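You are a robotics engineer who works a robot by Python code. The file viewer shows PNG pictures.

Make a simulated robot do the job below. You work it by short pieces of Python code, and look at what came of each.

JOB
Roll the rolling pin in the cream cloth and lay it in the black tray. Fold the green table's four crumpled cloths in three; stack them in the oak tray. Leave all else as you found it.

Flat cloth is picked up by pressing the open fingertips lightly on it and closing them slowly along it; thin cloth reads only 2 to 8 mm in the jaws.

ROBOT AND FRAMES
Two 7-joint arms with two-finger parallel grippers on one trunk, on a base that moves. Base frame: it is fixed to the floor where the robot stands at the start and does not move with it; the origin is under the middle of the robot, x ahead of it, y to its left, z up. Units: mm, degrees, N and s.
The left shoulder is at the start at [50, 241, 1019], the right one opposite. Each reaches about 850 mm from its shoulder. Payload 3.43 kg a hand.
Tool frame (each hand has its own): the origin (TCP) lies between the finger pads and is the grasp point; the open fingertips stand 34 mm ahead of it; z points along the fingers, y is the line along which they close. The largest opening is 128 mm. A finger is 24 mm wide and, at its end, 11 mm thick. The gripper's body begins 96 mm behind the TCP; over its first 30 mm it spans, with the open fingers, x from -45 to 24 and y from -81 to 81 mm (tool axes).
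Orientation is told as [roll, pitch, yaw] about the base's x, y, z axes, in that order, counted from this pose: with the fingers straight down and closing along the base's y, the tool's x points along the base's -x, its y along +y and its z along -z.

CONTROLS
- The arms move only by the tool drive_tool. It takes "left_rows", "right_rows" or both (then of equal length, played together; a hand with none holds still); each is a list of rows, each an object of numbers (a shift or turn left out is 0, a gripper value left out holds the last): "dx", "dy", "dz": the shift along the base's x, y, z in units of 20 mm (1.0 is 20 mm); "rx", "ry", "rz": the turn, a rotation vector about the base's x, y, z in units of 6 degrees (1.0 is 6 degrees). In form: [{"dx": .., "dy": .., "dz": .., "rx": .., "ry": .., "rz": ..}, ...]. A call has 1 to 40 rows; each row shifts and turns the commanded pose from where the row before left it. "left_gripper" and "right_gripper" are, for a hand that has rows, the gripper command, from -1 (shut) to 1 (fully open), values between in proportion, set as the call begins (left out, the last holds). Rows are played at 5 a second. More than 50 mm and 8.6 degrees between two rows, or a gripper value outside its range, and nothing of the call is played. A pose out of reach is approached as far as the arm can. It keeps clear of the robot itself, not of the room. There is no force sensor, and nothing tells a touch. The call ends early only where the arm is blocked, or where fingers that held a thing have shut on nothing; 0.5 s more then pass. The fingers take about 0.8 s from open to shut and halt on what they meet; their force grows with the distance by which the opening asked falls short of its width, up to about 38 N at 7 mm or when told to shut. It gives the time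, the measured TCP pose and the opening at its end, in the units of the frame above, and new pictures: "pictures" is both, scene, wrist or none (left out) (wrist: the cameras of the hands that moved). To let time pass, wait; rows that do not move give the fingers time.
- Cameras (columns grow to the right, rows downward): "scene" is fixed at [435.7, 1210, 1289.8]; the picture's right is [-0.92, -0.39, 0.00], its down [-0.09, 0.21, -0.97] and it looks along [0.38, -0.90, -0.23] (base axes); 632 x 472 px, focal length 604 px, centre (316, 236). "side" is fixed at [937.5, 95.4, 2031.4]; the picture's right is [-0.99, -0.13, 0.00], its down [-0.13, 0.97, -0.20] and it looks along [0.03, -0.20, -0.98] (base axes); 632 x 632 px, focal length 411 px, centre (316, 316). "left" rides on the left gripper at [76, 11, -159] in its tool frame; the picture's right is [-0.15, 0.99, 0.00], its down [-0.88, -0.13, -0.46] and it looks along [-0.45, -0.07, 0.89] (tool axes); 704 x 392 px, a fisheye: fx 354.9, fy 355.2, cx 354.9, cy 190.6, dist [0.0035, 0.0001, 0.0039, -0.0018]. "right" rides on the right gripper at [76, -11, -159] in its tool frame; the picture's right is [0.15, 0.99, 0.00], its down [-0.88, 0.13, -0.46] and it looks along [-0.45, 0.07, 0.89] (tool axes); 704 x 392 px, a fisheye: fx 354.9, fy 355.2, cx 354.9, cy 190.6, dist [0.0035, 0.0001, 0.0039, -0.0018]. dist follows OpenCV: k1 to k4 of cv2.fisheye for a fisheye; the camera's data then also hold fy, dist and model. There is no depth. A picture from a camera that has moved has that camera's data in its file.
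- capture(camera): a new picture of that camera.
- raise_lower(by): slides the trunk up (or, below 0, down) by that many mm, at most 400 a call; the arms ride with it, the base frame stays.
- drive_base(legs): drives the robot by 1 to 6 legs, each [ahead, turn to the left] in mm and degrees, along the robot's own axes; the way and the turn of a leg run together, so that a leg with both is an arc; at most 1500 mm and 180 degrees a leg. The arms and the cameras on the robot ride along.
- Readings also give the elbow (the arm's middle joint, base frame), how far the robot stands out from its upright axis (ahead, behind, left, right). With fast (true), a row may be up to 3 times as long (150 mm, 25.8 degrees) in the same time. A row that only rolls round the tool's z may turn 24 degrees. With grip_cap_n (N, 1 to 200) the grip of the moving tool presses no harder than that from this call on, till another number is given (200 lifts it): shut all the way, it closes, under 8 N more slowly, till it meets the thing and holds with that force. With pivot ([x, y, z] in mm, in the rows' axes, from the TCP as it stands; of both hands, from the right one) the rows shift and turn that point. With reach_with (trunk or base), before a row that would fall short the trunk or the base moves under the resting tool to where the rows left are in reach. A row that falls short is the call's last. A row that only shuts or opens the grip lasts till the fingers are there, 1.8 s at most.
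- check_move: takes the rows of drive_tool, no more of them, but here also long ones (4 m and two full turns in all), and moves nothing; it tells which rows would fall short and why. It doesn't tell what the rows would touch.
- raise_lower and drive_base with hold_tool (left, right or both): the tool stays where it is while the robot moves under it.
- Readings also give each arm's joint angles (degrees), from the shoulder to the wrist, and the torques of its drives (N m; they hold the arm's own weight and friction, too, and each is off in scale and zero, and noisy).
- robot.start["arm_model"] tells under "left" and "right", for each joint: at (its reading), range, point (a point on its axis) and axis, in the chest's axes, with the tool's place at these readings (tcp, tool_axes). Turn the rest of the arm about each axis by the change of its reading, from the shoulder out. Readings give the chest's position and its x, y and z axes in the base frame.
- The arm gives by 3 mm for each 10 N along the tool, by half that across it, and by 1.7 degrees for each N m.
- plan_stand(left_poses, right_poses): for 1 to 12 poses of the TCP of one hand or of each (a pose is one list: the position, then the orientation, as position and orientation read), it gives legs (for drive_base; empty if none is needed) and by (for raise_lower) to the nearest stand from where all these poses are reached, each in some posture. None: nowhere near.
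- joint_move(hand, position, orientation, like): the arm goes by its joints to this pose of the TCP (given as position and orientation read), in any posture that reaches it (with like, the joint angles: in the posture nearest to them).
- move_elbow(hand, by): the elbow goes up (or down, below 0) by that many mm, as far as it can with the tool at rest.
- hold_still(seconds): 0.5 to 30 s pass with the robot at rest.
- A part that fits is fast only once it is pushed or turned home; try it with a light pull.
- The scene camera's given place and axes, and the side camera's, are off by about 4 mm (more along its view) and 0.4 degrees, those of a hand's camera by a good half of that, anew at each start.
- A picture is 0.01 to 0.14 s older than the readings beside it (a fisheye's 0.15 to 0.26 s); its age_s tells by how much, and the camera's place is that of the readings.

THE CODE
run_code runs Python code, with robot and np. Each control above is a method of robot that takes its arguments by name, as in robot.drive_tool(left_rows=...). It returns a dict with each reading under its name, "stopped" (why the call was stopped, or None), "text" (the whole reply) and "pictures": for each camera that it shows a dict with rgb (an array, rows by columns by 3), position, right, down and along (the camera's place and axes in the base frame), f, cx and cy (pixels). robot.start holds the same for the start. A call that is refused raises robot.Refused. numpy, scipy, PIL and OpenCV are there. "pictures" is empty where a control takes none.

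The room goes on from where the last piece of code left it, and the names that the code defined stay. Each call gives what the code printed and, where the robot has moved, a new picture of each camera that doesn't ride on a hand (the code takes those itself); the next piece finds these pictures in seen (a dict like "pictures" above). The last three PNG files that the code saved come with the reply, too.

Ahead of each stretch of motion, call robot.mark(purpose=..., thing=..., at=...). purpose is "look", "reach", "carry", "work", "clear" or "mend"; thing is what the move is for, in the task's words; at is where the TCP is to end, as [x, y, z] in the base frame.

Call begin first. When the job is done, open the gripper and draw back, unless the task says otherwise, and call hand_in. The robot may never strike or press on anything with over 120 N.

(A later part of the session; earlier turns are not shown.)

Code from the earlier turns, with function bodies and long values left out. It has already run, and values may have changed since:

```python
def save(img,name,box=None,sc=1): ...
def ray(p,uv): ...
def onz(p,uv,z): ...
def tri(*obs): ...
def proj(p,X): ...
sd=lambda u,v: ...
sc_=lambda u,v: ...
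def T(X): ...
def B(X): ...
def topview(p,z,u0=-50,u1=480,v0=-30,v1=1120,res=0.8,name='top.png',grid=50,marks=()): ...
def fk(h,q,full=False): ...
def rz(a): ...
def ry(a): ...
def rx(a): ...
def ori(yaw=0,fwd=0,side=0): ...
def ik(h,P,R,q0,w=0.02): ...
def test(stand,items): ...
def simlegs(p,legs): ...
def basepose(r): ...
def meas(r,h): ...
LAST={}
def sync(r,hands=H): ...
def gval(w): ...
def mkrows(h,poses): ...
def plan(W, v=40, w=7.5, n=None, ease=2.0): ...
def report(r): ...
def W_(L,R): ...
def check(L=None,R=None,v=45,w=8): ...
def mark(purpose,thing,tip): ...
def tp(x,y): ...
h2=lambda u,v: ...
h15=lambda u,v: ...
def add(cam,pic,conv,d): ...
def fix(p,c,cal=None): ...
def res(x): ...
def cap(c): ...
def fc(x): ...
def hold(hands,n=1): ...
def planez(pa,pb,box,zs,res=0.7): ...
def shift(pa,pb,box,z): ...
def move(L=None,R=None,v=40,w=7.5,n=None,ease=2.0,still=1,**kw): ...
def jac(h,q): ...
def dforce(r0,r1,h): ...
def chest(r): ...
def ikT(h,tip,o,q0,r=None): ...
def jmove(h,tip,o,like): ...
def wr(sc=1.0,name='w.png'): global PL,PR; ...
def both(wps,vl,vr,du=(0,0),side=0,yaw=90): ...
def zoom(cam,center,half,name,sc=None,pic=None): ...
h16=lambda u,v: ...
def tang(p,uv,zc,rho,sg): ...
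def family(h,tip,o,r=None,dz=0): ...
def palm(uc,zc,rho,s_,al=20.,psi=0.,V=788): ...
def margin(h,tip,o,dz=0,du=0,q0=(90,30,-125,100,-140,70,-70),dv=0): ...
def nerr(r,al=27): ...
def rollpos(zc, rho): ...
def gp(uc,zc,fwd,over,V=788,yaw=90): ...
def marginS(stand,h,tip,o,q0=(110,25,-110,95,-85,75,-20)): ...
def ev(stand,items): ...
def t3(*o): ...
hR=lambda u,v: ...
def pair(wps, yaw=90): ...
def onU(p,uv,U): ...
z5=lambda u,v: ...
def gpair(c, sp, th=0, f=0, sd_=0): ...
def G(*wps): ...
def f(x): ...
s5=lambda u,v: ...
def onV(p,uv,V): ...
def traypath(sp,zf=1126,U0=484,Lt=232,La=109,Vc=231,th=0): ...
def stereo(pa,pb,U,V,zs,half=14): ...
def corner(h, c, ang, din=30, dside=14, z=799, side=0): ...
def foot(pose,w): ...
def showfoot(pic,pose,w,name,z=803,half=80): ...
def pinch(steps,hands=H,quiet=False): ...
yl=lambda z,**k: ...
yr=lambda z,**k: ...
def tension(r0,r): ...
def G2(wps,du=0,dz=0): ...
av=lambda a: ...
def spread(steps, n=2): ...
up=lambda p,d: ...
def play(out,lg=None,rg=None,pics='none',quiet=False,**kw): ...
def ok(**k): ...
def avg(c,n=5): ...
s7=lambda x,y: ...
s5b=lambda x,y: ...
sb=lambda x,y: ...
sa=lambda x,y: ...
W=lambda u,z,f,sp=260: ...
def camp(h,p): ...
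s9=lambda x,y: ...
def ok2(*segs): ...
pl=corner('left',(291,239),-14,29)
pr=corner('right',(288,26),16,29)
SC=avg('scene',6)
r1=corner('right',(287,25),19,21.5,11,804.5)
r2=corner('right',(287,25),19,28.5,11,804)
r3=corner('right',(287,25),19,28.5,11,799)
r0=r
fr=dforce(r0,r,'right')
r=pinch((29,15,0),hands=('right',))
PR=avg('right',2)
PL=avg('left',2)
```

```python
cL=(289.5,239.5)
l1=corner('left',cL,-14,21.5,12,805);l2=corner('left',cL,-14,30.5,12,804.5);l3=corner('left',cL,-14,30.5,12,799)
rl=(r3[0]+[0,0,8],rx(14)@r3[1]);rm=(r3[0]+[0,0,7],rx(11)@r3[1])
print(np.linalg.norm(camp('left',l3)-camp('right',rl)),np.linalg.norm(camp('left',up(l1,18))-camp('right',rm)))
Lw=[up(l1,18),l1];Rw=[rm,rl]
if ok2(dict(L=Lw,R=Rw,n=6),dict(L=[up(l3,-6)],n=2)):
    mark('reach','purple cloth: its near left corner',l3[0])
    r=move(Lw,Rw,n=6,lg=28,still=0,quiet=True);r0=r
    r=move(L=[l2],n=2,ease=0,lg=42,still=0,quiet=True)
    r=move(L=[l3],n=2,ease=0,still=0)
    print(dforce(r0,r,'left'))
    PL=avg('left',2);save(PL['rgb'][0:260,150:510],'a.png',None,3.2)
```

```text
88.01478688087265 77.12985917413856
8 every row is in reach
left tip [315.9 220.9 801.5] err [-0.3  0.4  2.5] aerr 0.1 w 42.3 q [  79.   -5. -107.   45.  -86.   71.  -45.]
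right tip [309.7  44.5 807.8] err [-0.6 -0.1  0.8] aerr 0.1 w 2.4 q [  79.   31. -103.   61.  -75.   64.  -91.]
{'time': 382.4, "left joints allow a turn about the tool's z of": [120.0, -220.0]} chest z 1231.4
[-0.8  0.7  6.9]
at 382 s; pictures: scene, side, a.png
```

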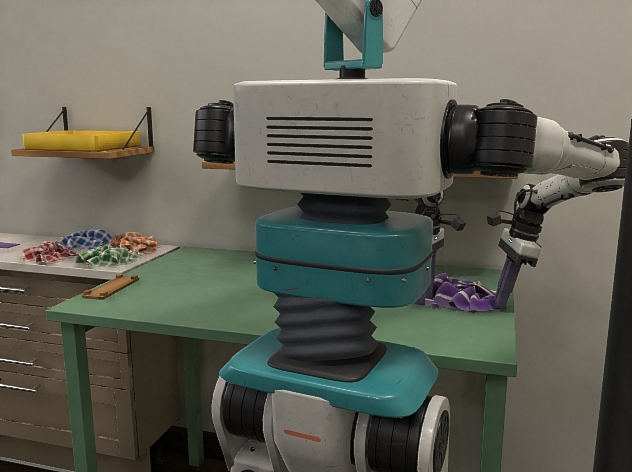

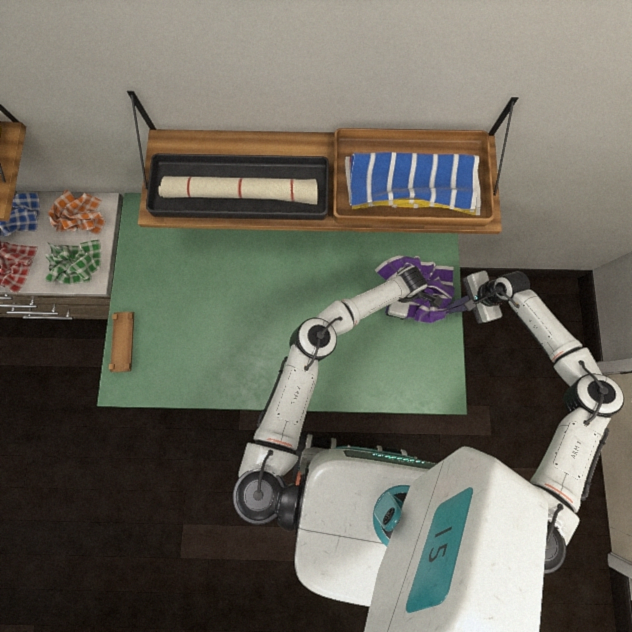

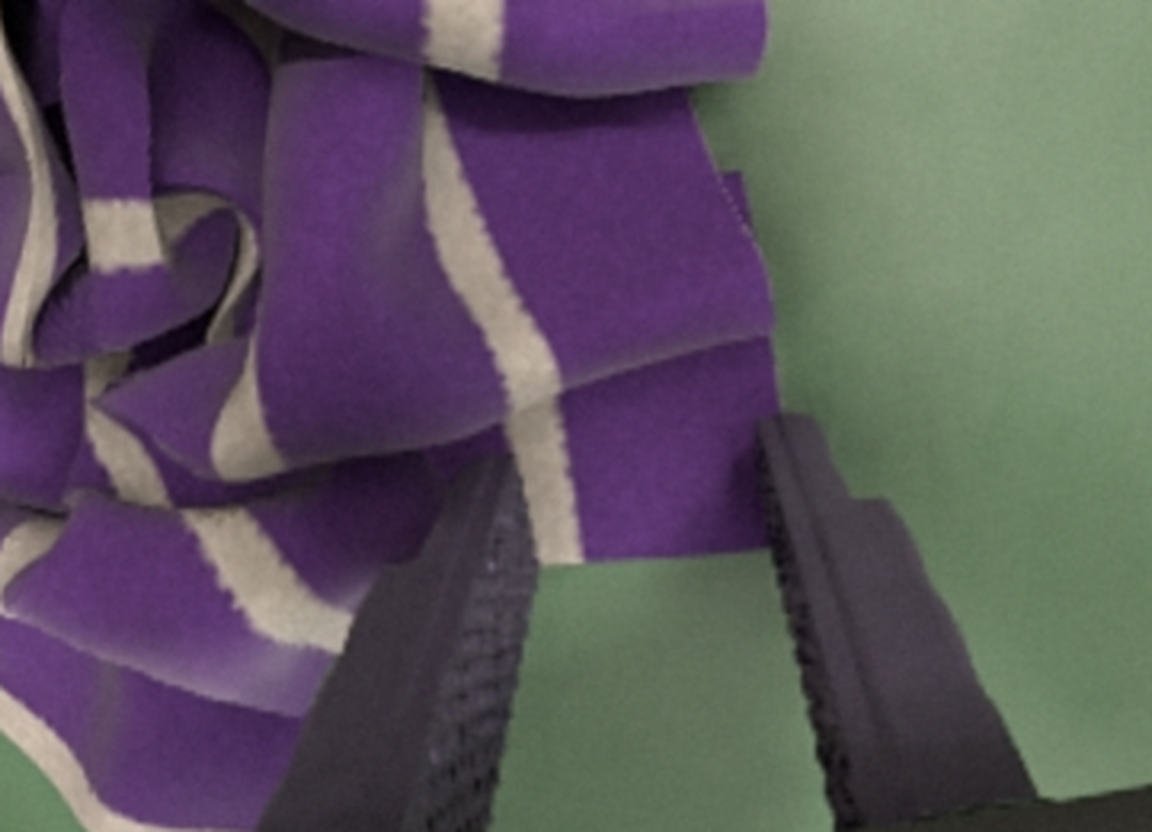

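```python
mark('work','purple cloth: pinch its near left corner',l3[0])
r=pinch((29,15,0),hands=('left',))
g=G(((290,278,1078),330,0,12),((335,304,1080),354,0,21))
Lw=[((308,240,860),(80,1,0)),((295,325,980),(87,6,0))]+g['L']
Rw=[((304,48,866),rx(11)@rz(14)@ori(-90,1,0)),((293,72,980),(-85,6,5))]+g['R']
if r['left_grip_width']>1 and r['right_grip_width']>1 and ok2(dict(L=Lw,R=Rw,v=[26,36,40,26])):
    mark('work','purple cloth: lift it and let it hang open',Lw[-1][0])
    r=move(Lw,Rw,v=[26,36,40,26]);r0=r
    PL=avg('left',3);PR=avg('right',3);save(np.hstack([PL['rgb'][0:200,260:440],PR['rgb'][0:200,260:440]]),'a.png',None,3.5)
    PS=avg('side',3);save(PS['rgb'],'b.png',(280,200,540,420),4.5)
```

```text
widths 2.4 2.4 t 386.4
14 every row is in reach
left tip [ 335.2  481.7 1079.3] err [ 0.2  0.7 -0.7] aerr 0.2 w 2.4 q [ 116.   50. -103.  106.  -91.   82.  -27.]
right tip [ 334.2  127.6 1079.5] err [-0.8  0.6 -0.5] aerr 0.2 w 2.4 q [ 112.   28. -102.   90.  -87.   76.  -35.]
{'time': 389.6, "left joints allow a turn about the tool's z of": [140.0, -200.0], "right joints allow a turn about the tool's z of": [210.0, -130.0]} chest z 1227.2
at 391 s; pictures: scene, side, a.png, b.png
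```

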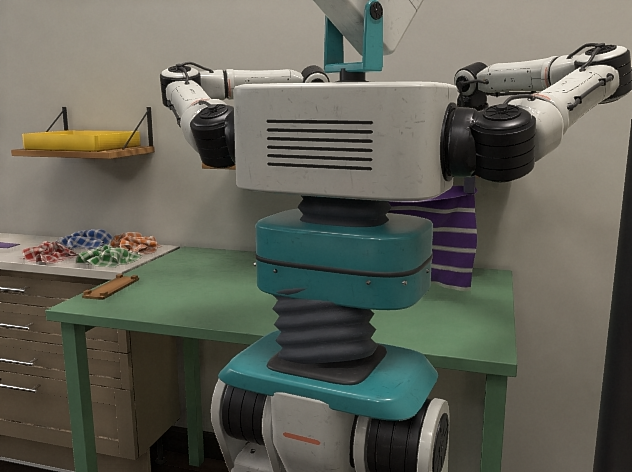

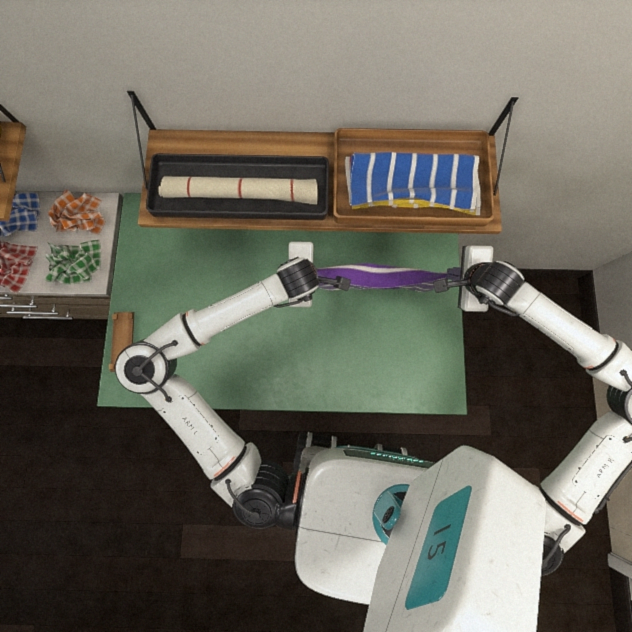

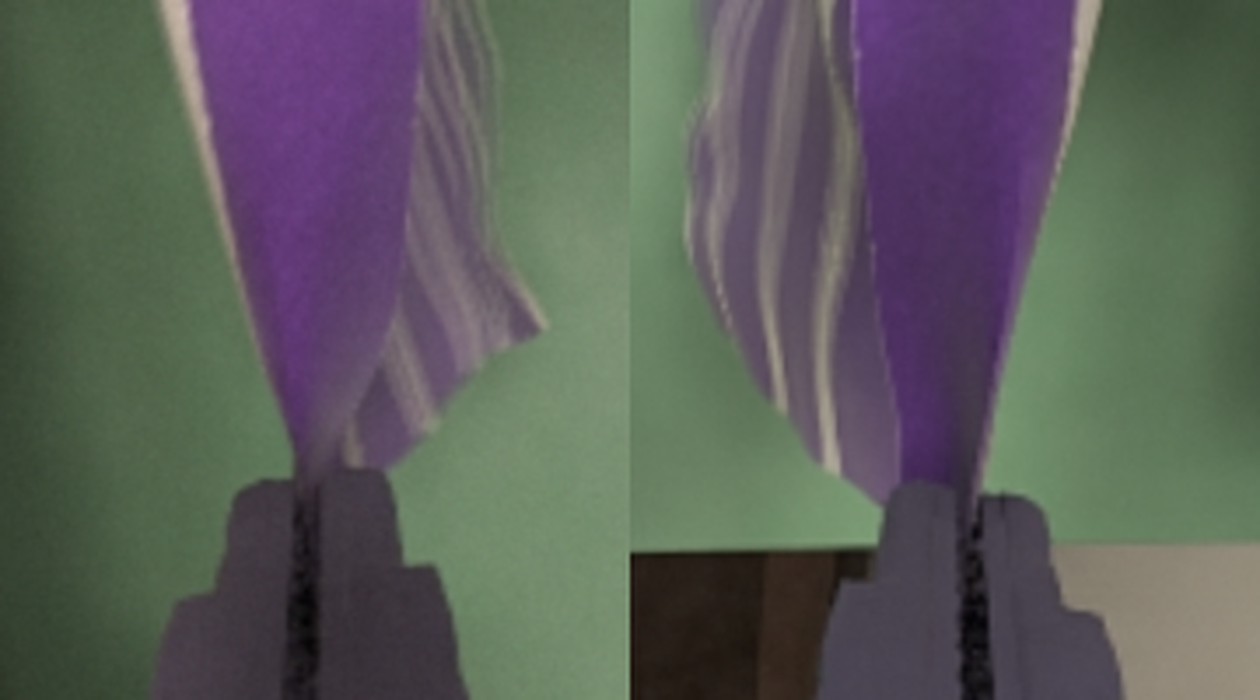

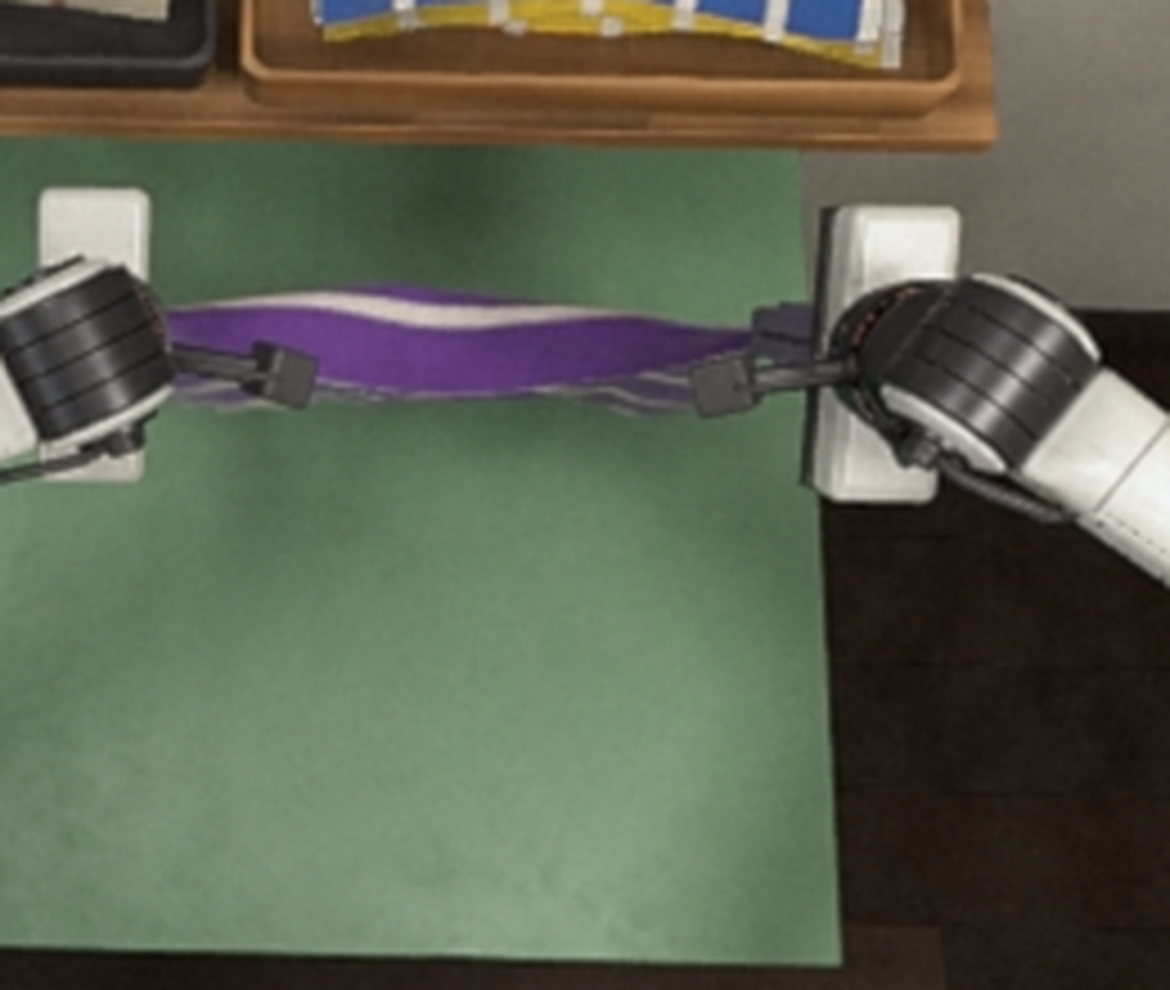

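```python
Vc=304
g=G(((376,Vc,1068),369,0,28))
if ok(**g):
    r=move(**g,n=5);print(tension(r0,r))
    PL=avg('left',2);PR=avg('right',2);save(np.hstack([PL['rgb'][0:200,260:440],PR['rgb'][0:200,260:440]]),'a.png',None,3.5)
    SC=avg('scene',2);save(SC['rgb'],'b.png',(370,170,520,320),6)
```

```text
1 rows: every row is in reach
left tip [ 376.2  487.9 1067.1] err [ 0.2 -0.6 -0.9] aerr 0.4 w 2.4 q [ 112.   51. -104.  106. -101.   76.  -26.]
right tip [ 375.9  119.4 1068.2] err [-0.1 -0.1  0.2] aerr 0.1 w 2.4 q [ 110.   28. -104.   89.  -96.   70.  -34.]
{'time': 394.7, "left joints allow a turn about the tool's z of": [140.0, -200.0], "right joints allow a turn about the tool's z of": [210.0, -130.0]} chest z 1227.2
(1.2, 0.5)
at 396 s; pictures: scene, side, a.png, b.png
```

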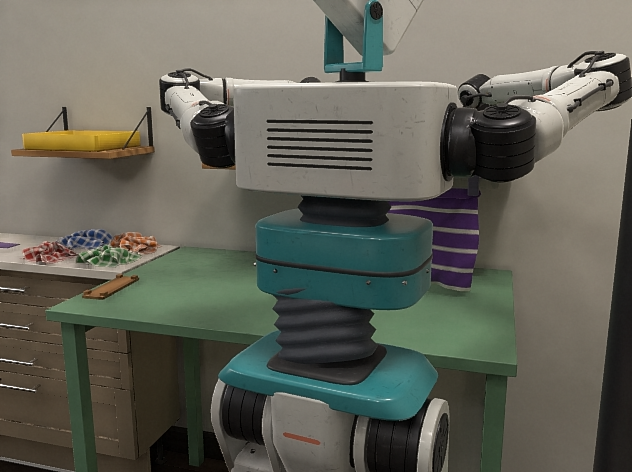

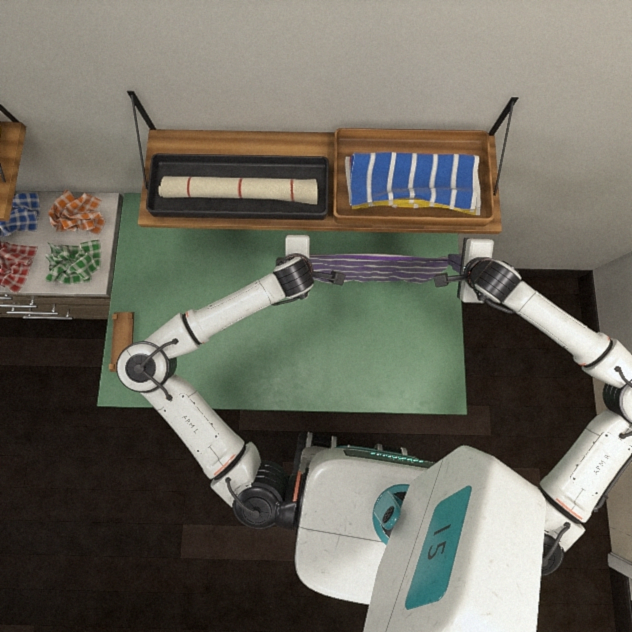

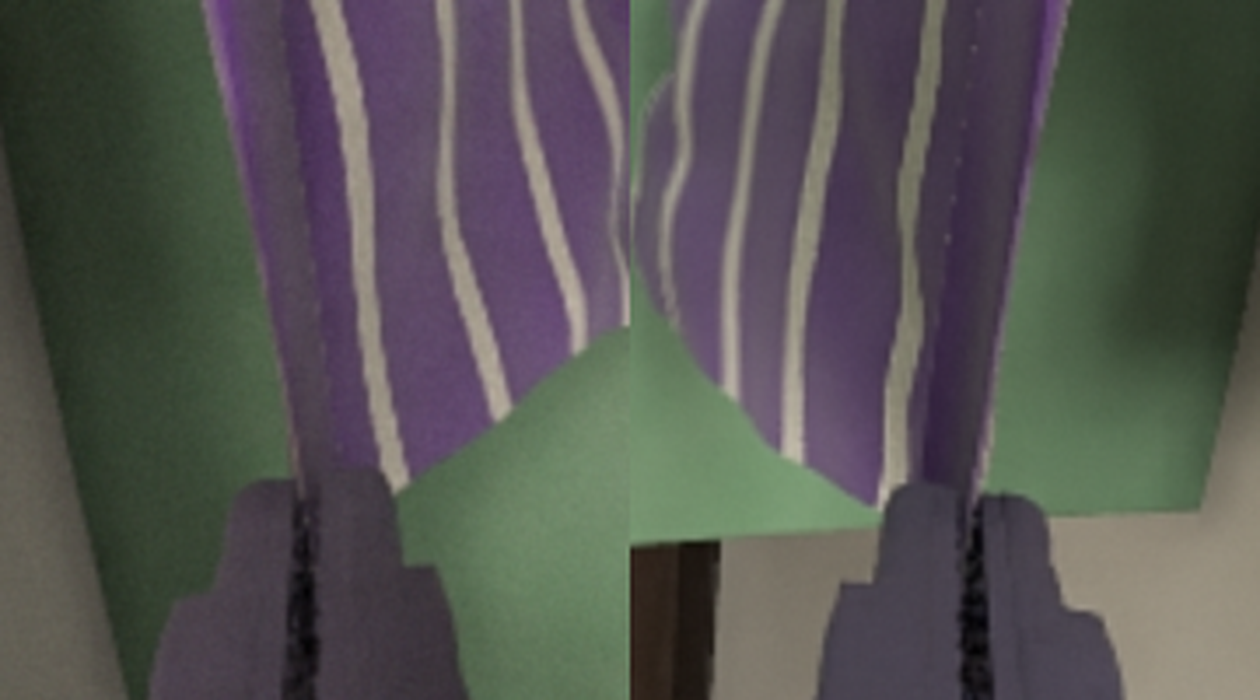

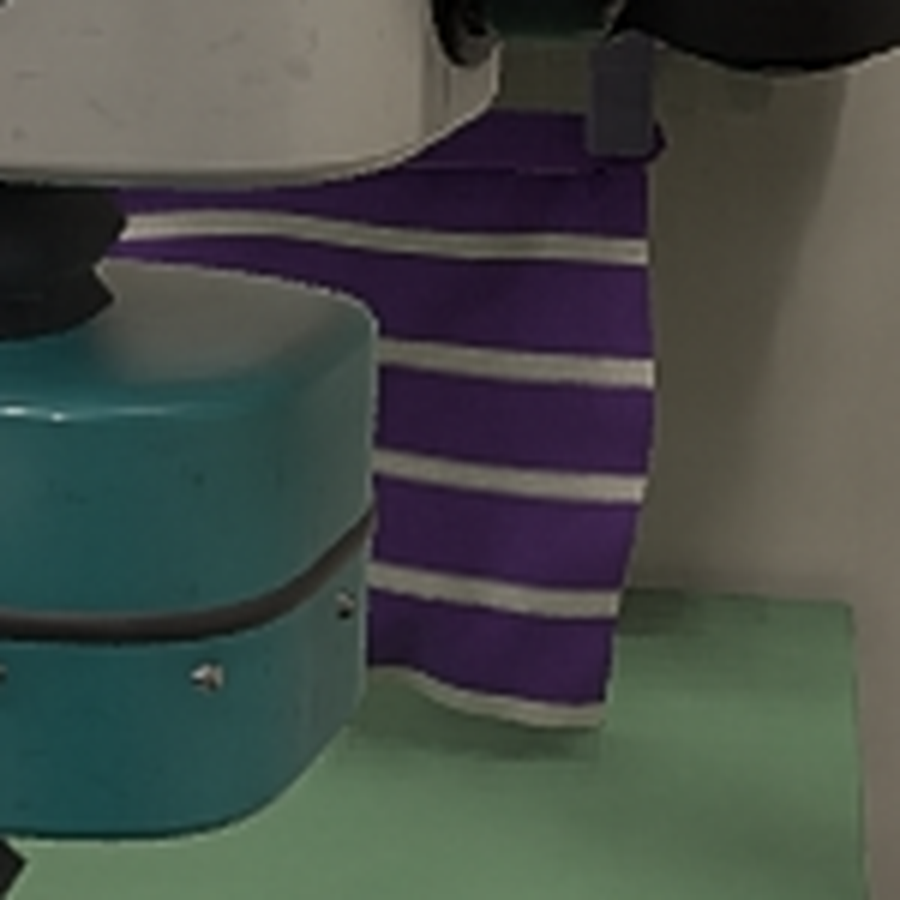

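```python
sp=369
g=G(((356,Vc,1025),sp,0,26),((298,Vc,960),sp,0,20),((234,Vc,900),sp,0,12),((142,Vc,843),sp,0,-2),((88,Vc,829),sp,0,-12))
g2=G(((90,Vc,816),sp,0,-18),((95,Vc,805),sp,0,-9),((97,Vc,801),sp,0,0))
g3=G(((70,Vc,794),sp+4,0,0))
if ok2(dict(**g,v=[20,26,28,28,20]),dict(**g2,n=5),dict(**g3,n=2)):
    mark('work','purple cloth: lay it flat on the table',g2['L'][-1][0])
    r=move(**g,v=[20,26,28,28,20],still=0,quiet=True);r0=r
    r=move(**g2,n=5,still=0);print(dforce(r0,r,'left'),dforce(r0,r,'right'))
    wr();PS=avg('side',3);topview(PS,801,-20,400,40,560,0.5,'top.png')
```

```text
23 every row is in reach
left tip [ 96.7 488.7 801.7] err [-0.3  0.2  0.7] aerr 0.4 w 2.4 q [  86.   56. -123.  131. -118.   65.   -0.]
right tip [ 96.5 120.4 802.8] err [-0.5  0.9  1.8] aerr 0.2 w 2.4 q [  89.   35. -121.  119. -108.   63.   -9.]
{'time': 401.2, "left joints allow a turn about the tool's z of": [180.0, -180.0], "right joints allow a turn about the tool's z of": [190.0, -170.0]} chest z 1228.3
[-0.6  0.9  7.1] [-0.4 -0.8  6.1]
at 401 s; pictures: scene, side, w.png, top.png
```

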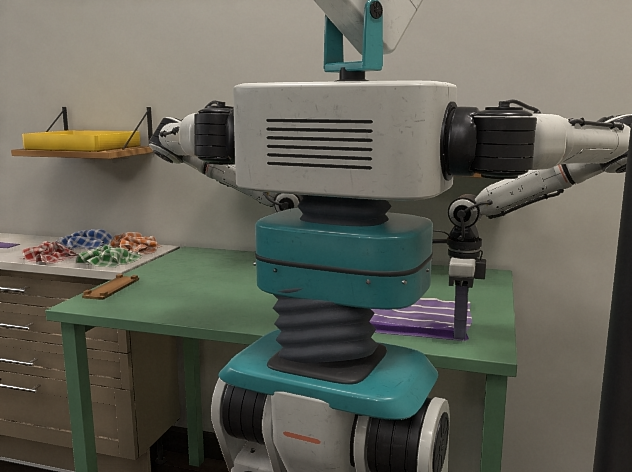

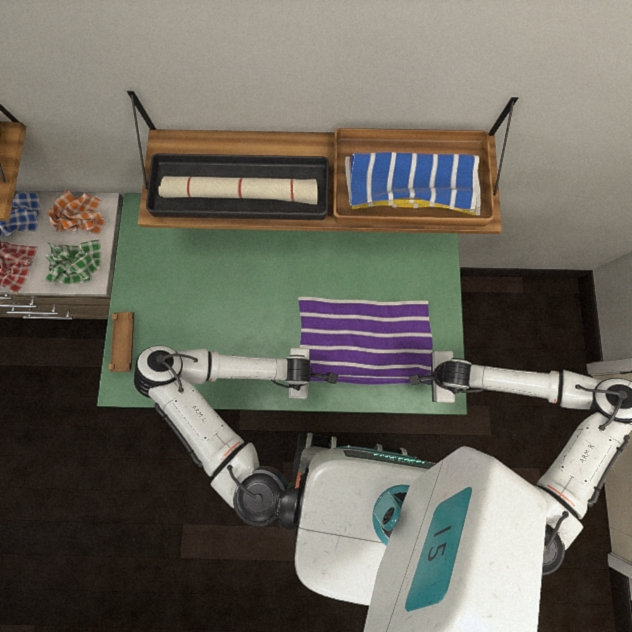

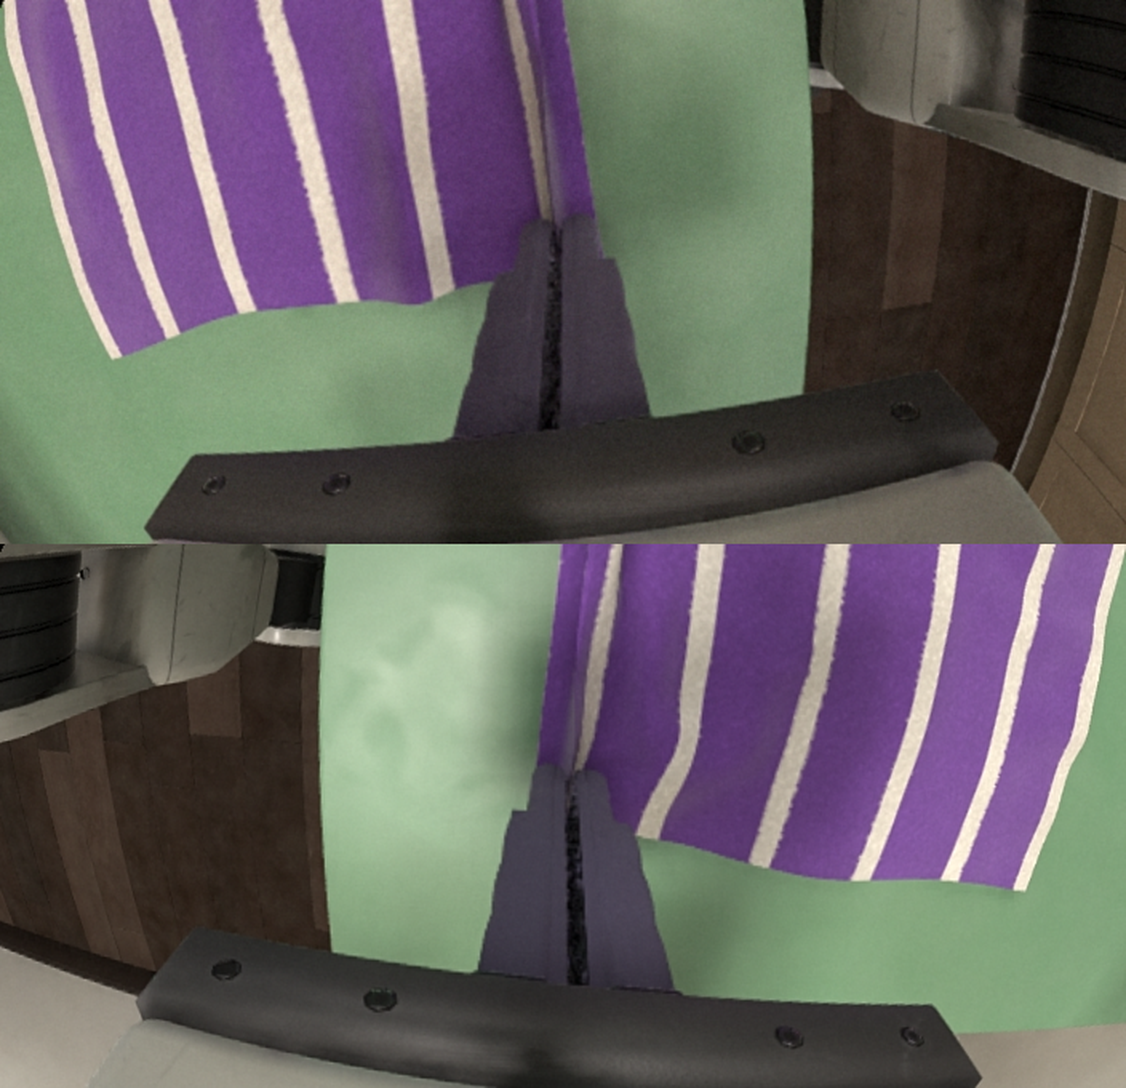

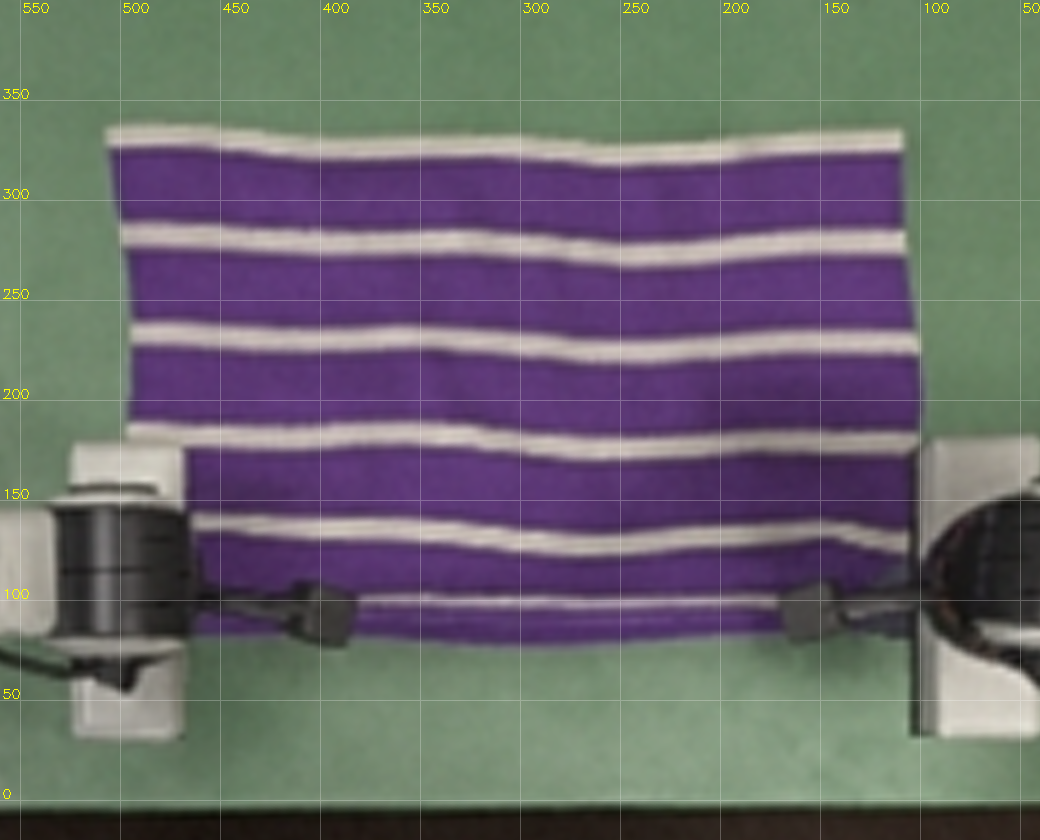

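```python
r=spread([((89,489,800.3),14,(89,119,800.3),14),((81,489.5,800.2),26,(81,118.5,800.2),26),((74,490,800.2),38,(74,118,800.2),38)])
wr();PS=avg('side',3);topview(PS,801,-20,400,40,560,0.5,'top.png')
```

```text
left tip [ 75.7 489.9 801.6] err [ 1.7 -0.1  1.4] aerr 0.5 w 38.1 q [  85.   57. -124.  135. -122.   66.    4.]
right tip [ 75.5 119.  802.4] err [1.5 1.  2.2] aerr 0.8 w 38.1 q [  89.   37. -123.  124. -112.   63.   -5.]
{'time': 404.4, "left joints allow a turn about the tool's z of": [180.0, -180.0], "right joints allow a turn about the tool's z of": [190.0, -170.0]} chest z 1229.5
at 404 s; pictures: scene, side, w.png, top.png
```

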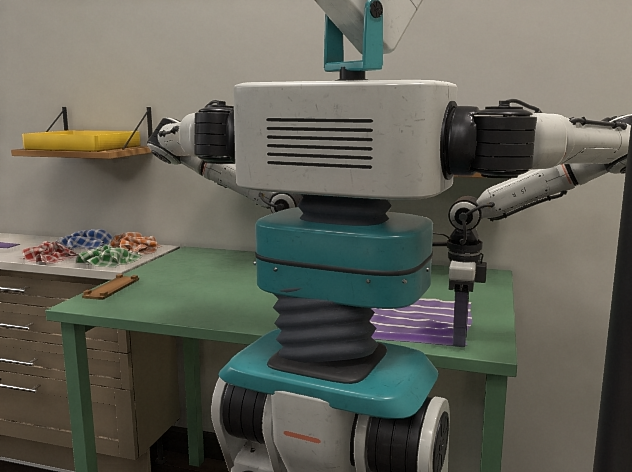

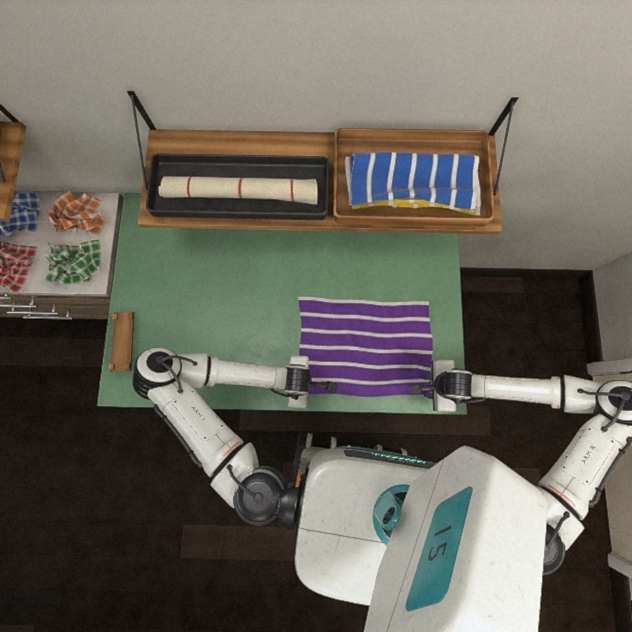

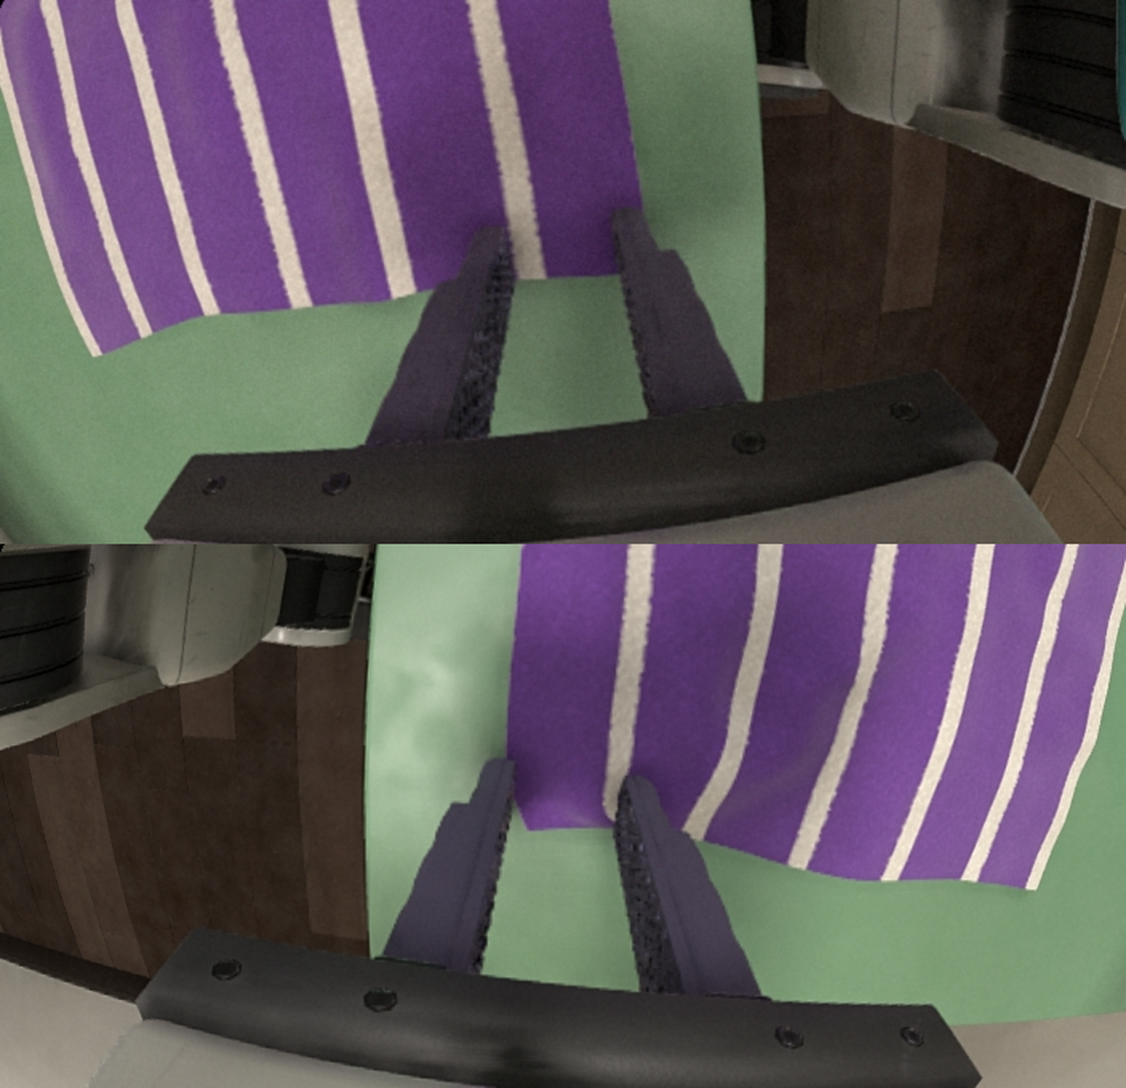

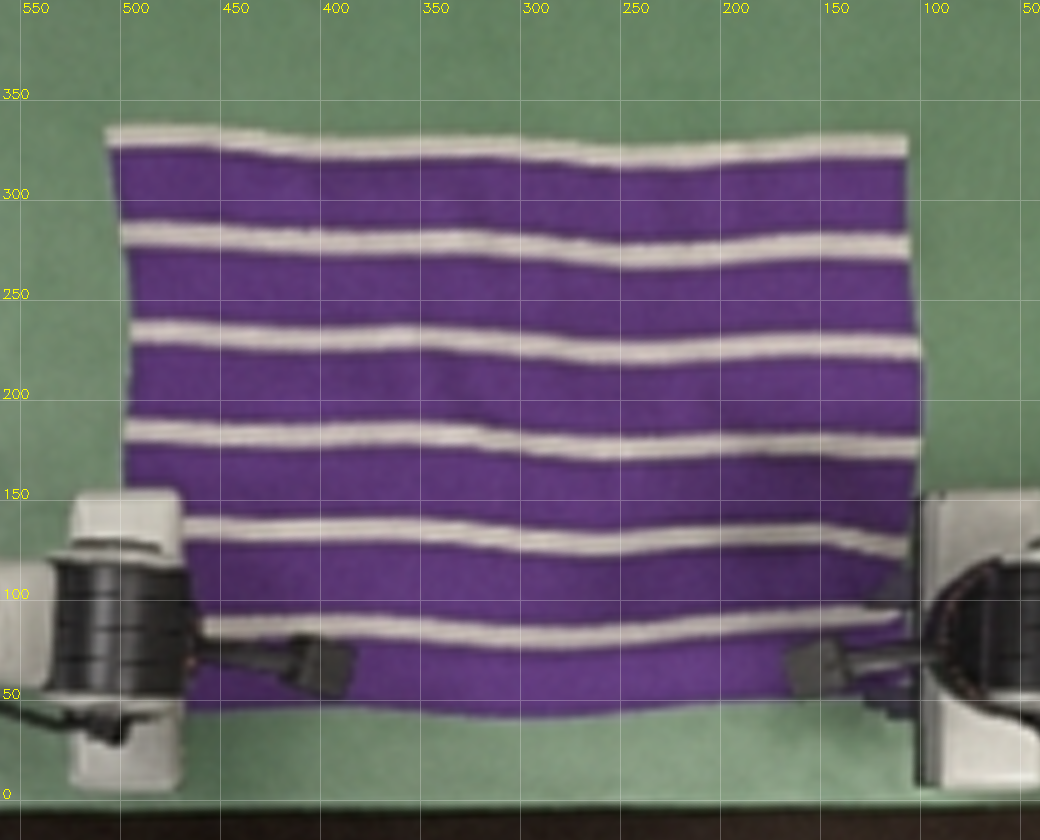

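```python
l,r_=gpair((186.5,233,799),255,90)
Lw=[((74,490,822),(90,0,0)),((68,375,855),(135,0,0)),up(l,24)]
Rw=[((72,118,822),(-90,0,0)),((215,138,860),(-45,0,0)),up(r_,24)]
if ok2(dict(L=Lw,R=Rw,v=[22,40,40]),dict(L=[up(l,-8)],R=[up(r_,-8)],n=4)):
    mark('reach','purple cloth: its first fold line',l[0])
    r=move(Lw,Rw,v=[22,40,40]);wr();PS=avg('side',3);topview(PS,801,-20,400,40,560,0.5,'top.png')
```

```text
19 every row is in reach
left tip [ 59.6 233.3 822.4] err [ 0.6  0.3 -0.6] aerr 0.3 w 38.4 q [  73.    6. -101.  108. -110.   84.  112.]
right tip [312.8 233.5 822.6] err [-1.2  0.5 -0.4] aerr 0.1 w 37.8 q [  84.   -0. -109.   54.  -83.   71. -133.]
{'time': 407.9, "left joints allow a turn about the tool's z of": [290.0, -80.0], "right joints allow a turn about the tool's z of": [310.0, -30.0]} chest z 1227.6
at 408 s; pictures: scene, side, w.png, top.png
```

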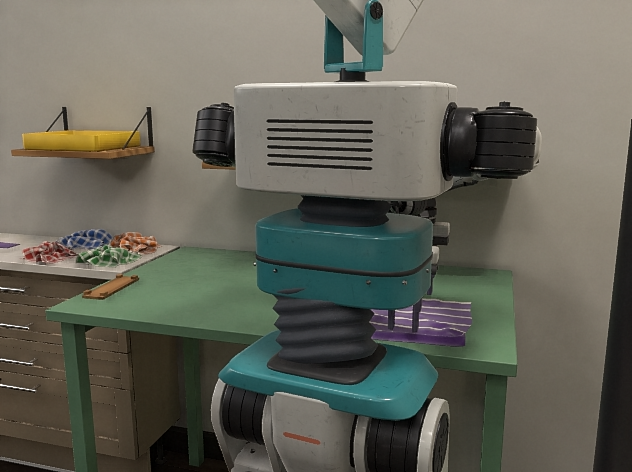

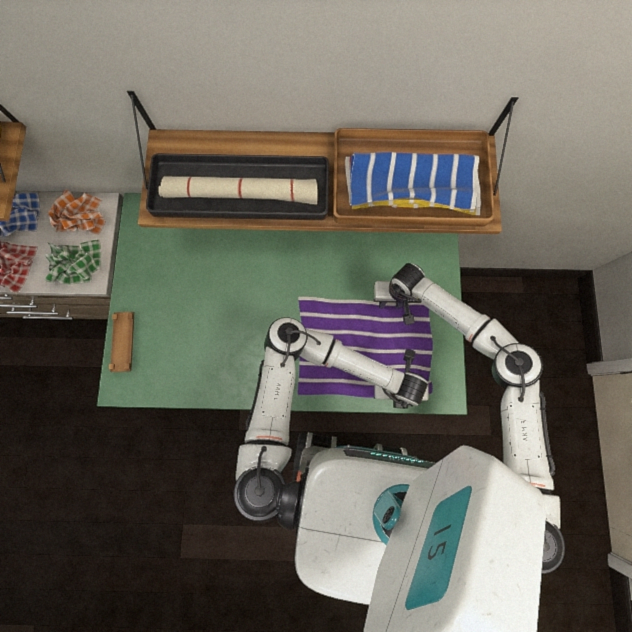

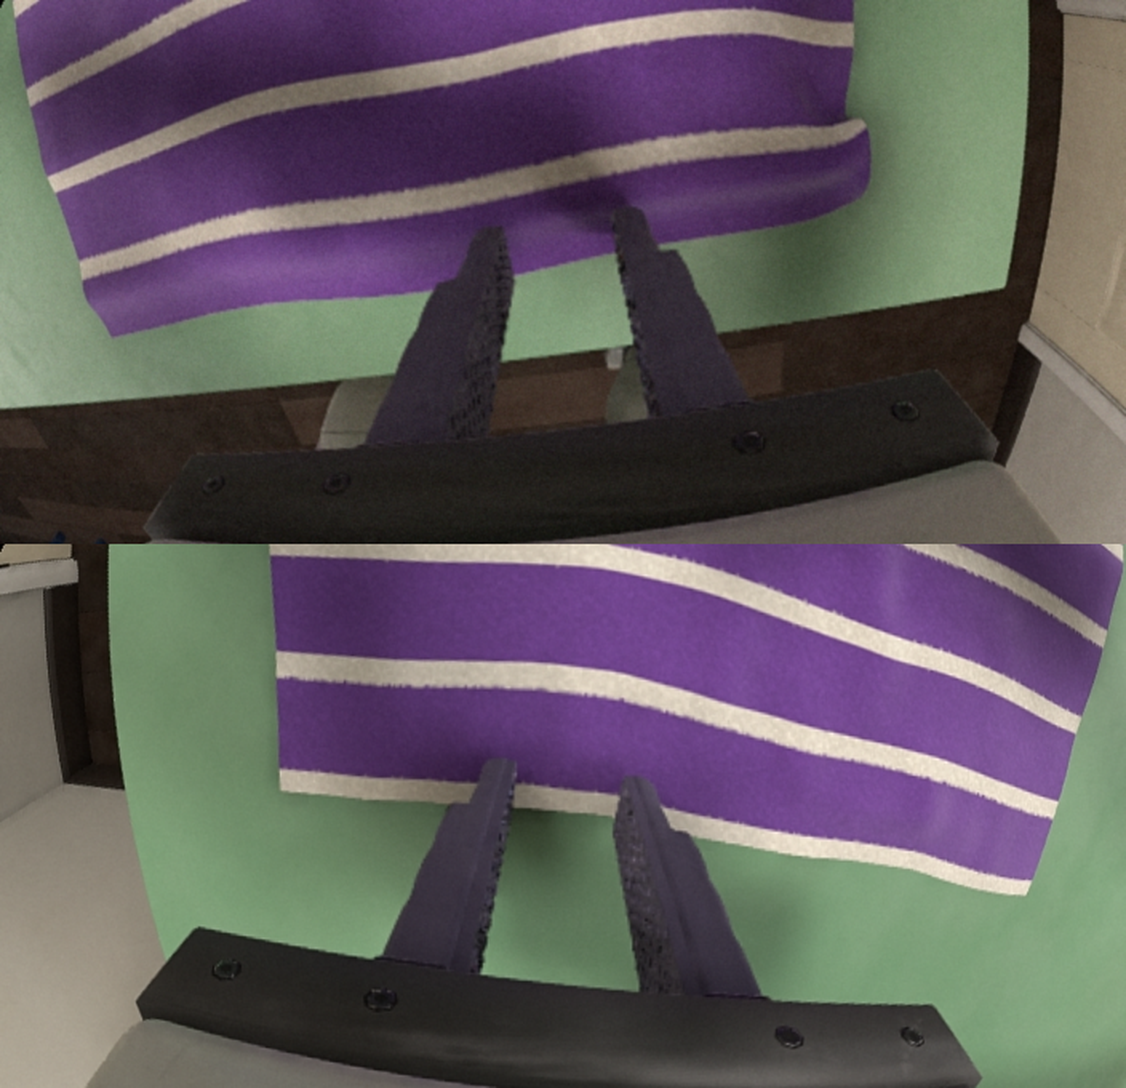

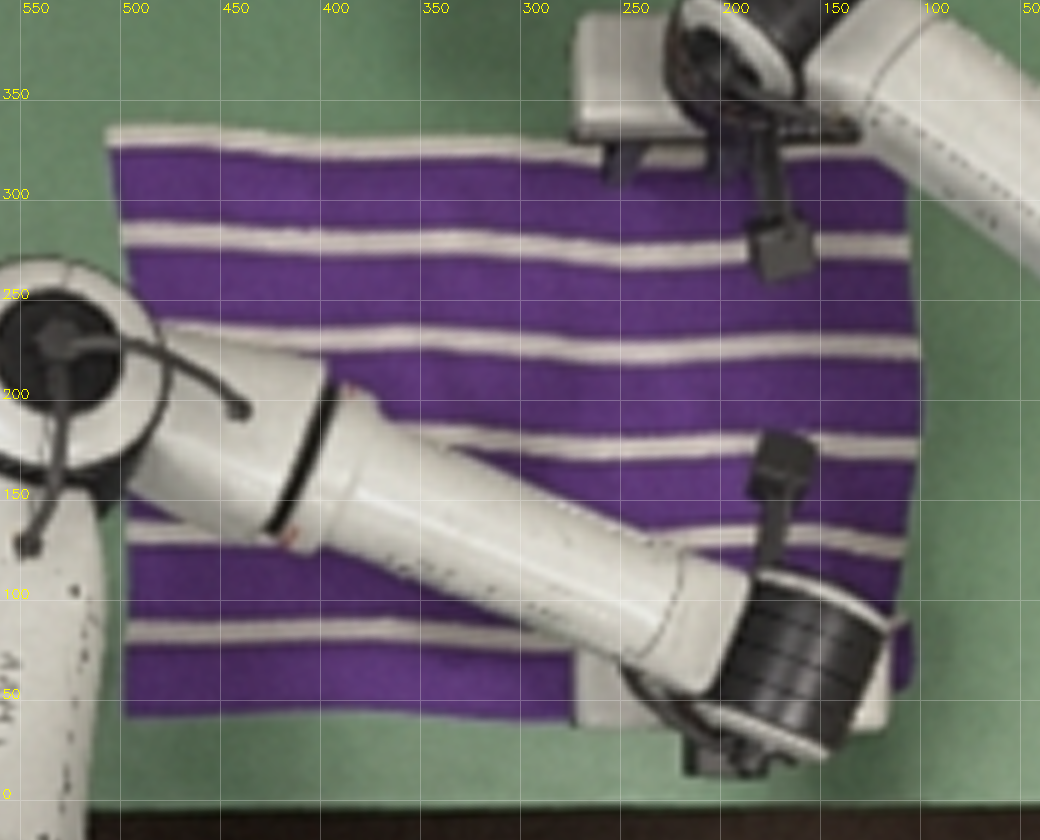

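```python
SC=avg('scene',8);save(SC['rgb'],'a.png',(360,290,490,360),9)
PL=avg('left',4);save(PL['rgb'][20:230,220:580],'b.png',None,3.3)
for nm,uv in dict(edge=(560,262),s1=(560,170),s2=(560,47),edgeL=(430,292),s1L=(430,198),edgeR=(690,243),s1R=(690,143),side=(850,100)).items(): print(nm,T(onz(PL,h16(*uv),801)).round(1))
for nm,uv in dict(farR=(280,792),farmid=(565,811)).items(): print(nm,T(onz(PR,hR(*uv),801)).round(1))
```

```text
edge [ 44.  235.9 801. ]
s1 [ 82.1 230.1 801. ]
s2 [128.8 223.1 801. ]
edgeL [ 38.7 293.1 801. ]
s1L [ 79.3 283.  801. ]
edgeR [ 45.  182.1 801. ]
s1R [ 86.3 179.1 801. ]
side [ 98.8 110.6 801. ]
farR [334.3 108.8 801. ]
farmid [327.2 235.1 801. ]
at 408 s; pictures: a.png, b.png
```

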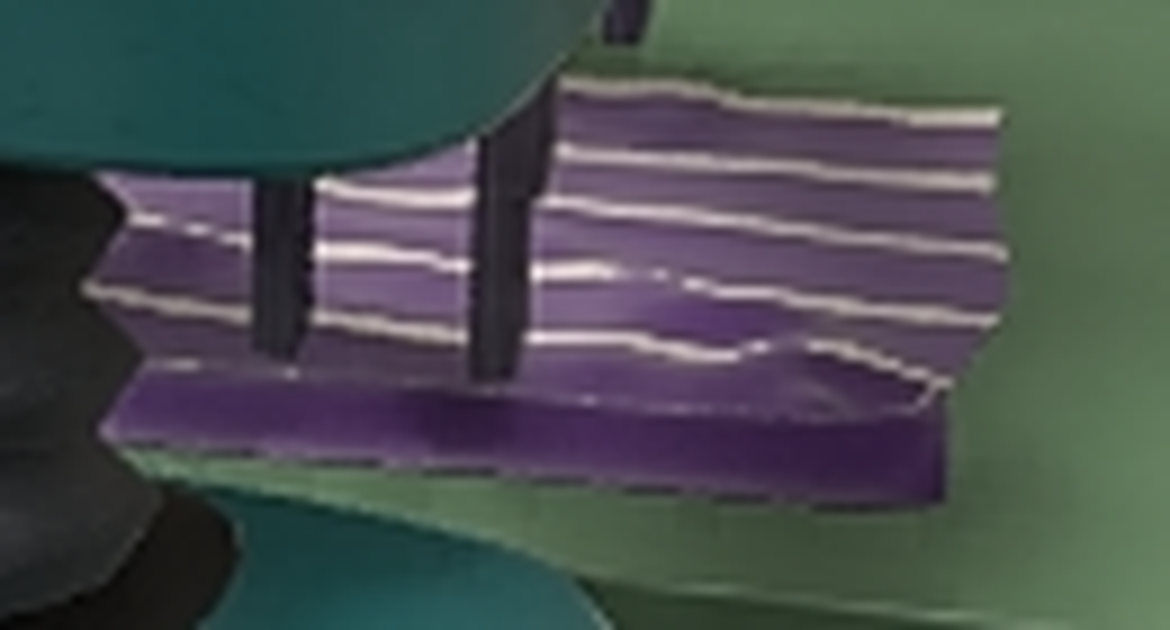

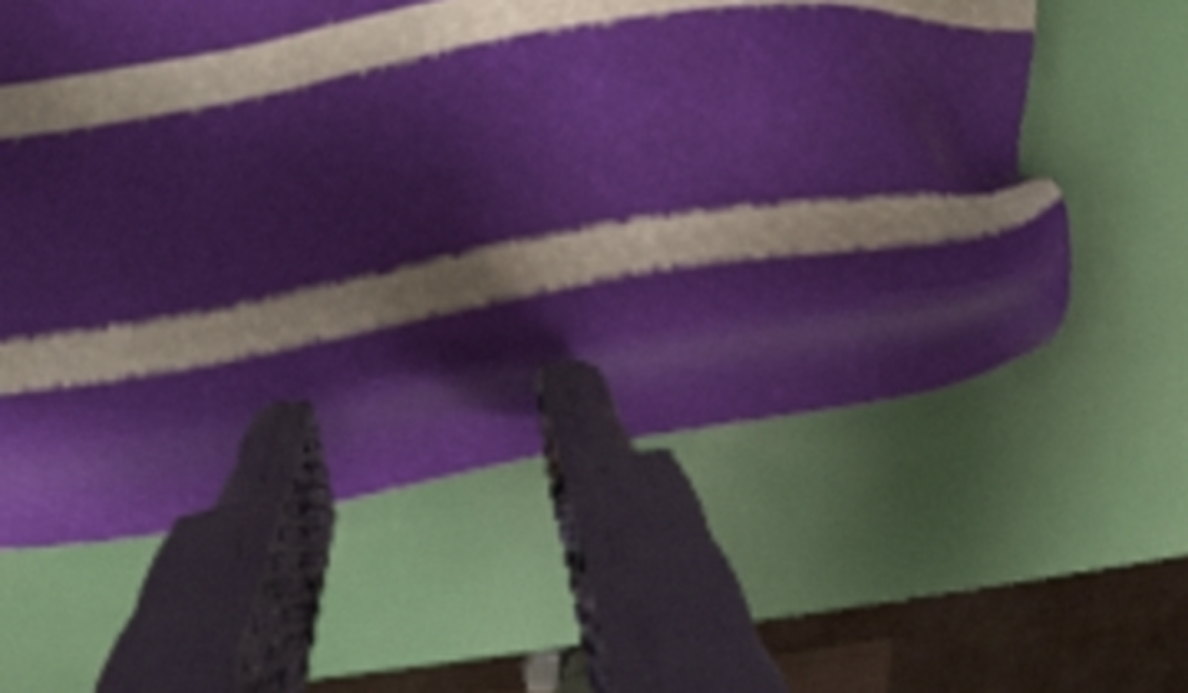

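```python
l=(np.array([55,236.5,799.]),l[1]);r_=(np.array([313.8,234.5,799.]),r_[1])
r0=LAST['r'];r=move([(l[0]+[3,0,9],l[1]),l],[up(r_,9),r_],n=4,lg=50,rg=50,still=1)
fl,fr=dforce(r0,r,'left'),dforce(r0,r,'right');print(fl,fr)
wr(name='w0.png')
if fl[2]>3.5 and fr[2]>3.5 and meas(r,'left')[0][2]<802.2:
    mark('work','purple cloth: pinch its first fold line',l[0])
    r=pinch((38,26,13,0))
    wr()
```

```text
left tip [ 56.1 237.1 801.6] err [1.1 0.6 2.6] aerr 0.4 w 50.4 q [  71.    7. -103.  108. -113.   82.  112.]
right tip [313.7 235.  801.4] err [-0.1  0.5  2.4] aerr 0.2 w 49.8 q [  81.   -2. -110.   51.  -84.   69. -134.]
{'time': 409.1, "left joints allow a turn about the tool's z of": [290.0, -90.0], "right joints allow a turn about the tool's z of": [310.0, -30.0]} chest z 1227.7
[2.2 0.9 8.1] [-0.1 -0.3  4.5]
widths 2.4 2.4 t 418.5
at 419 s; pictures: scene, side, w0.png, w.png
```

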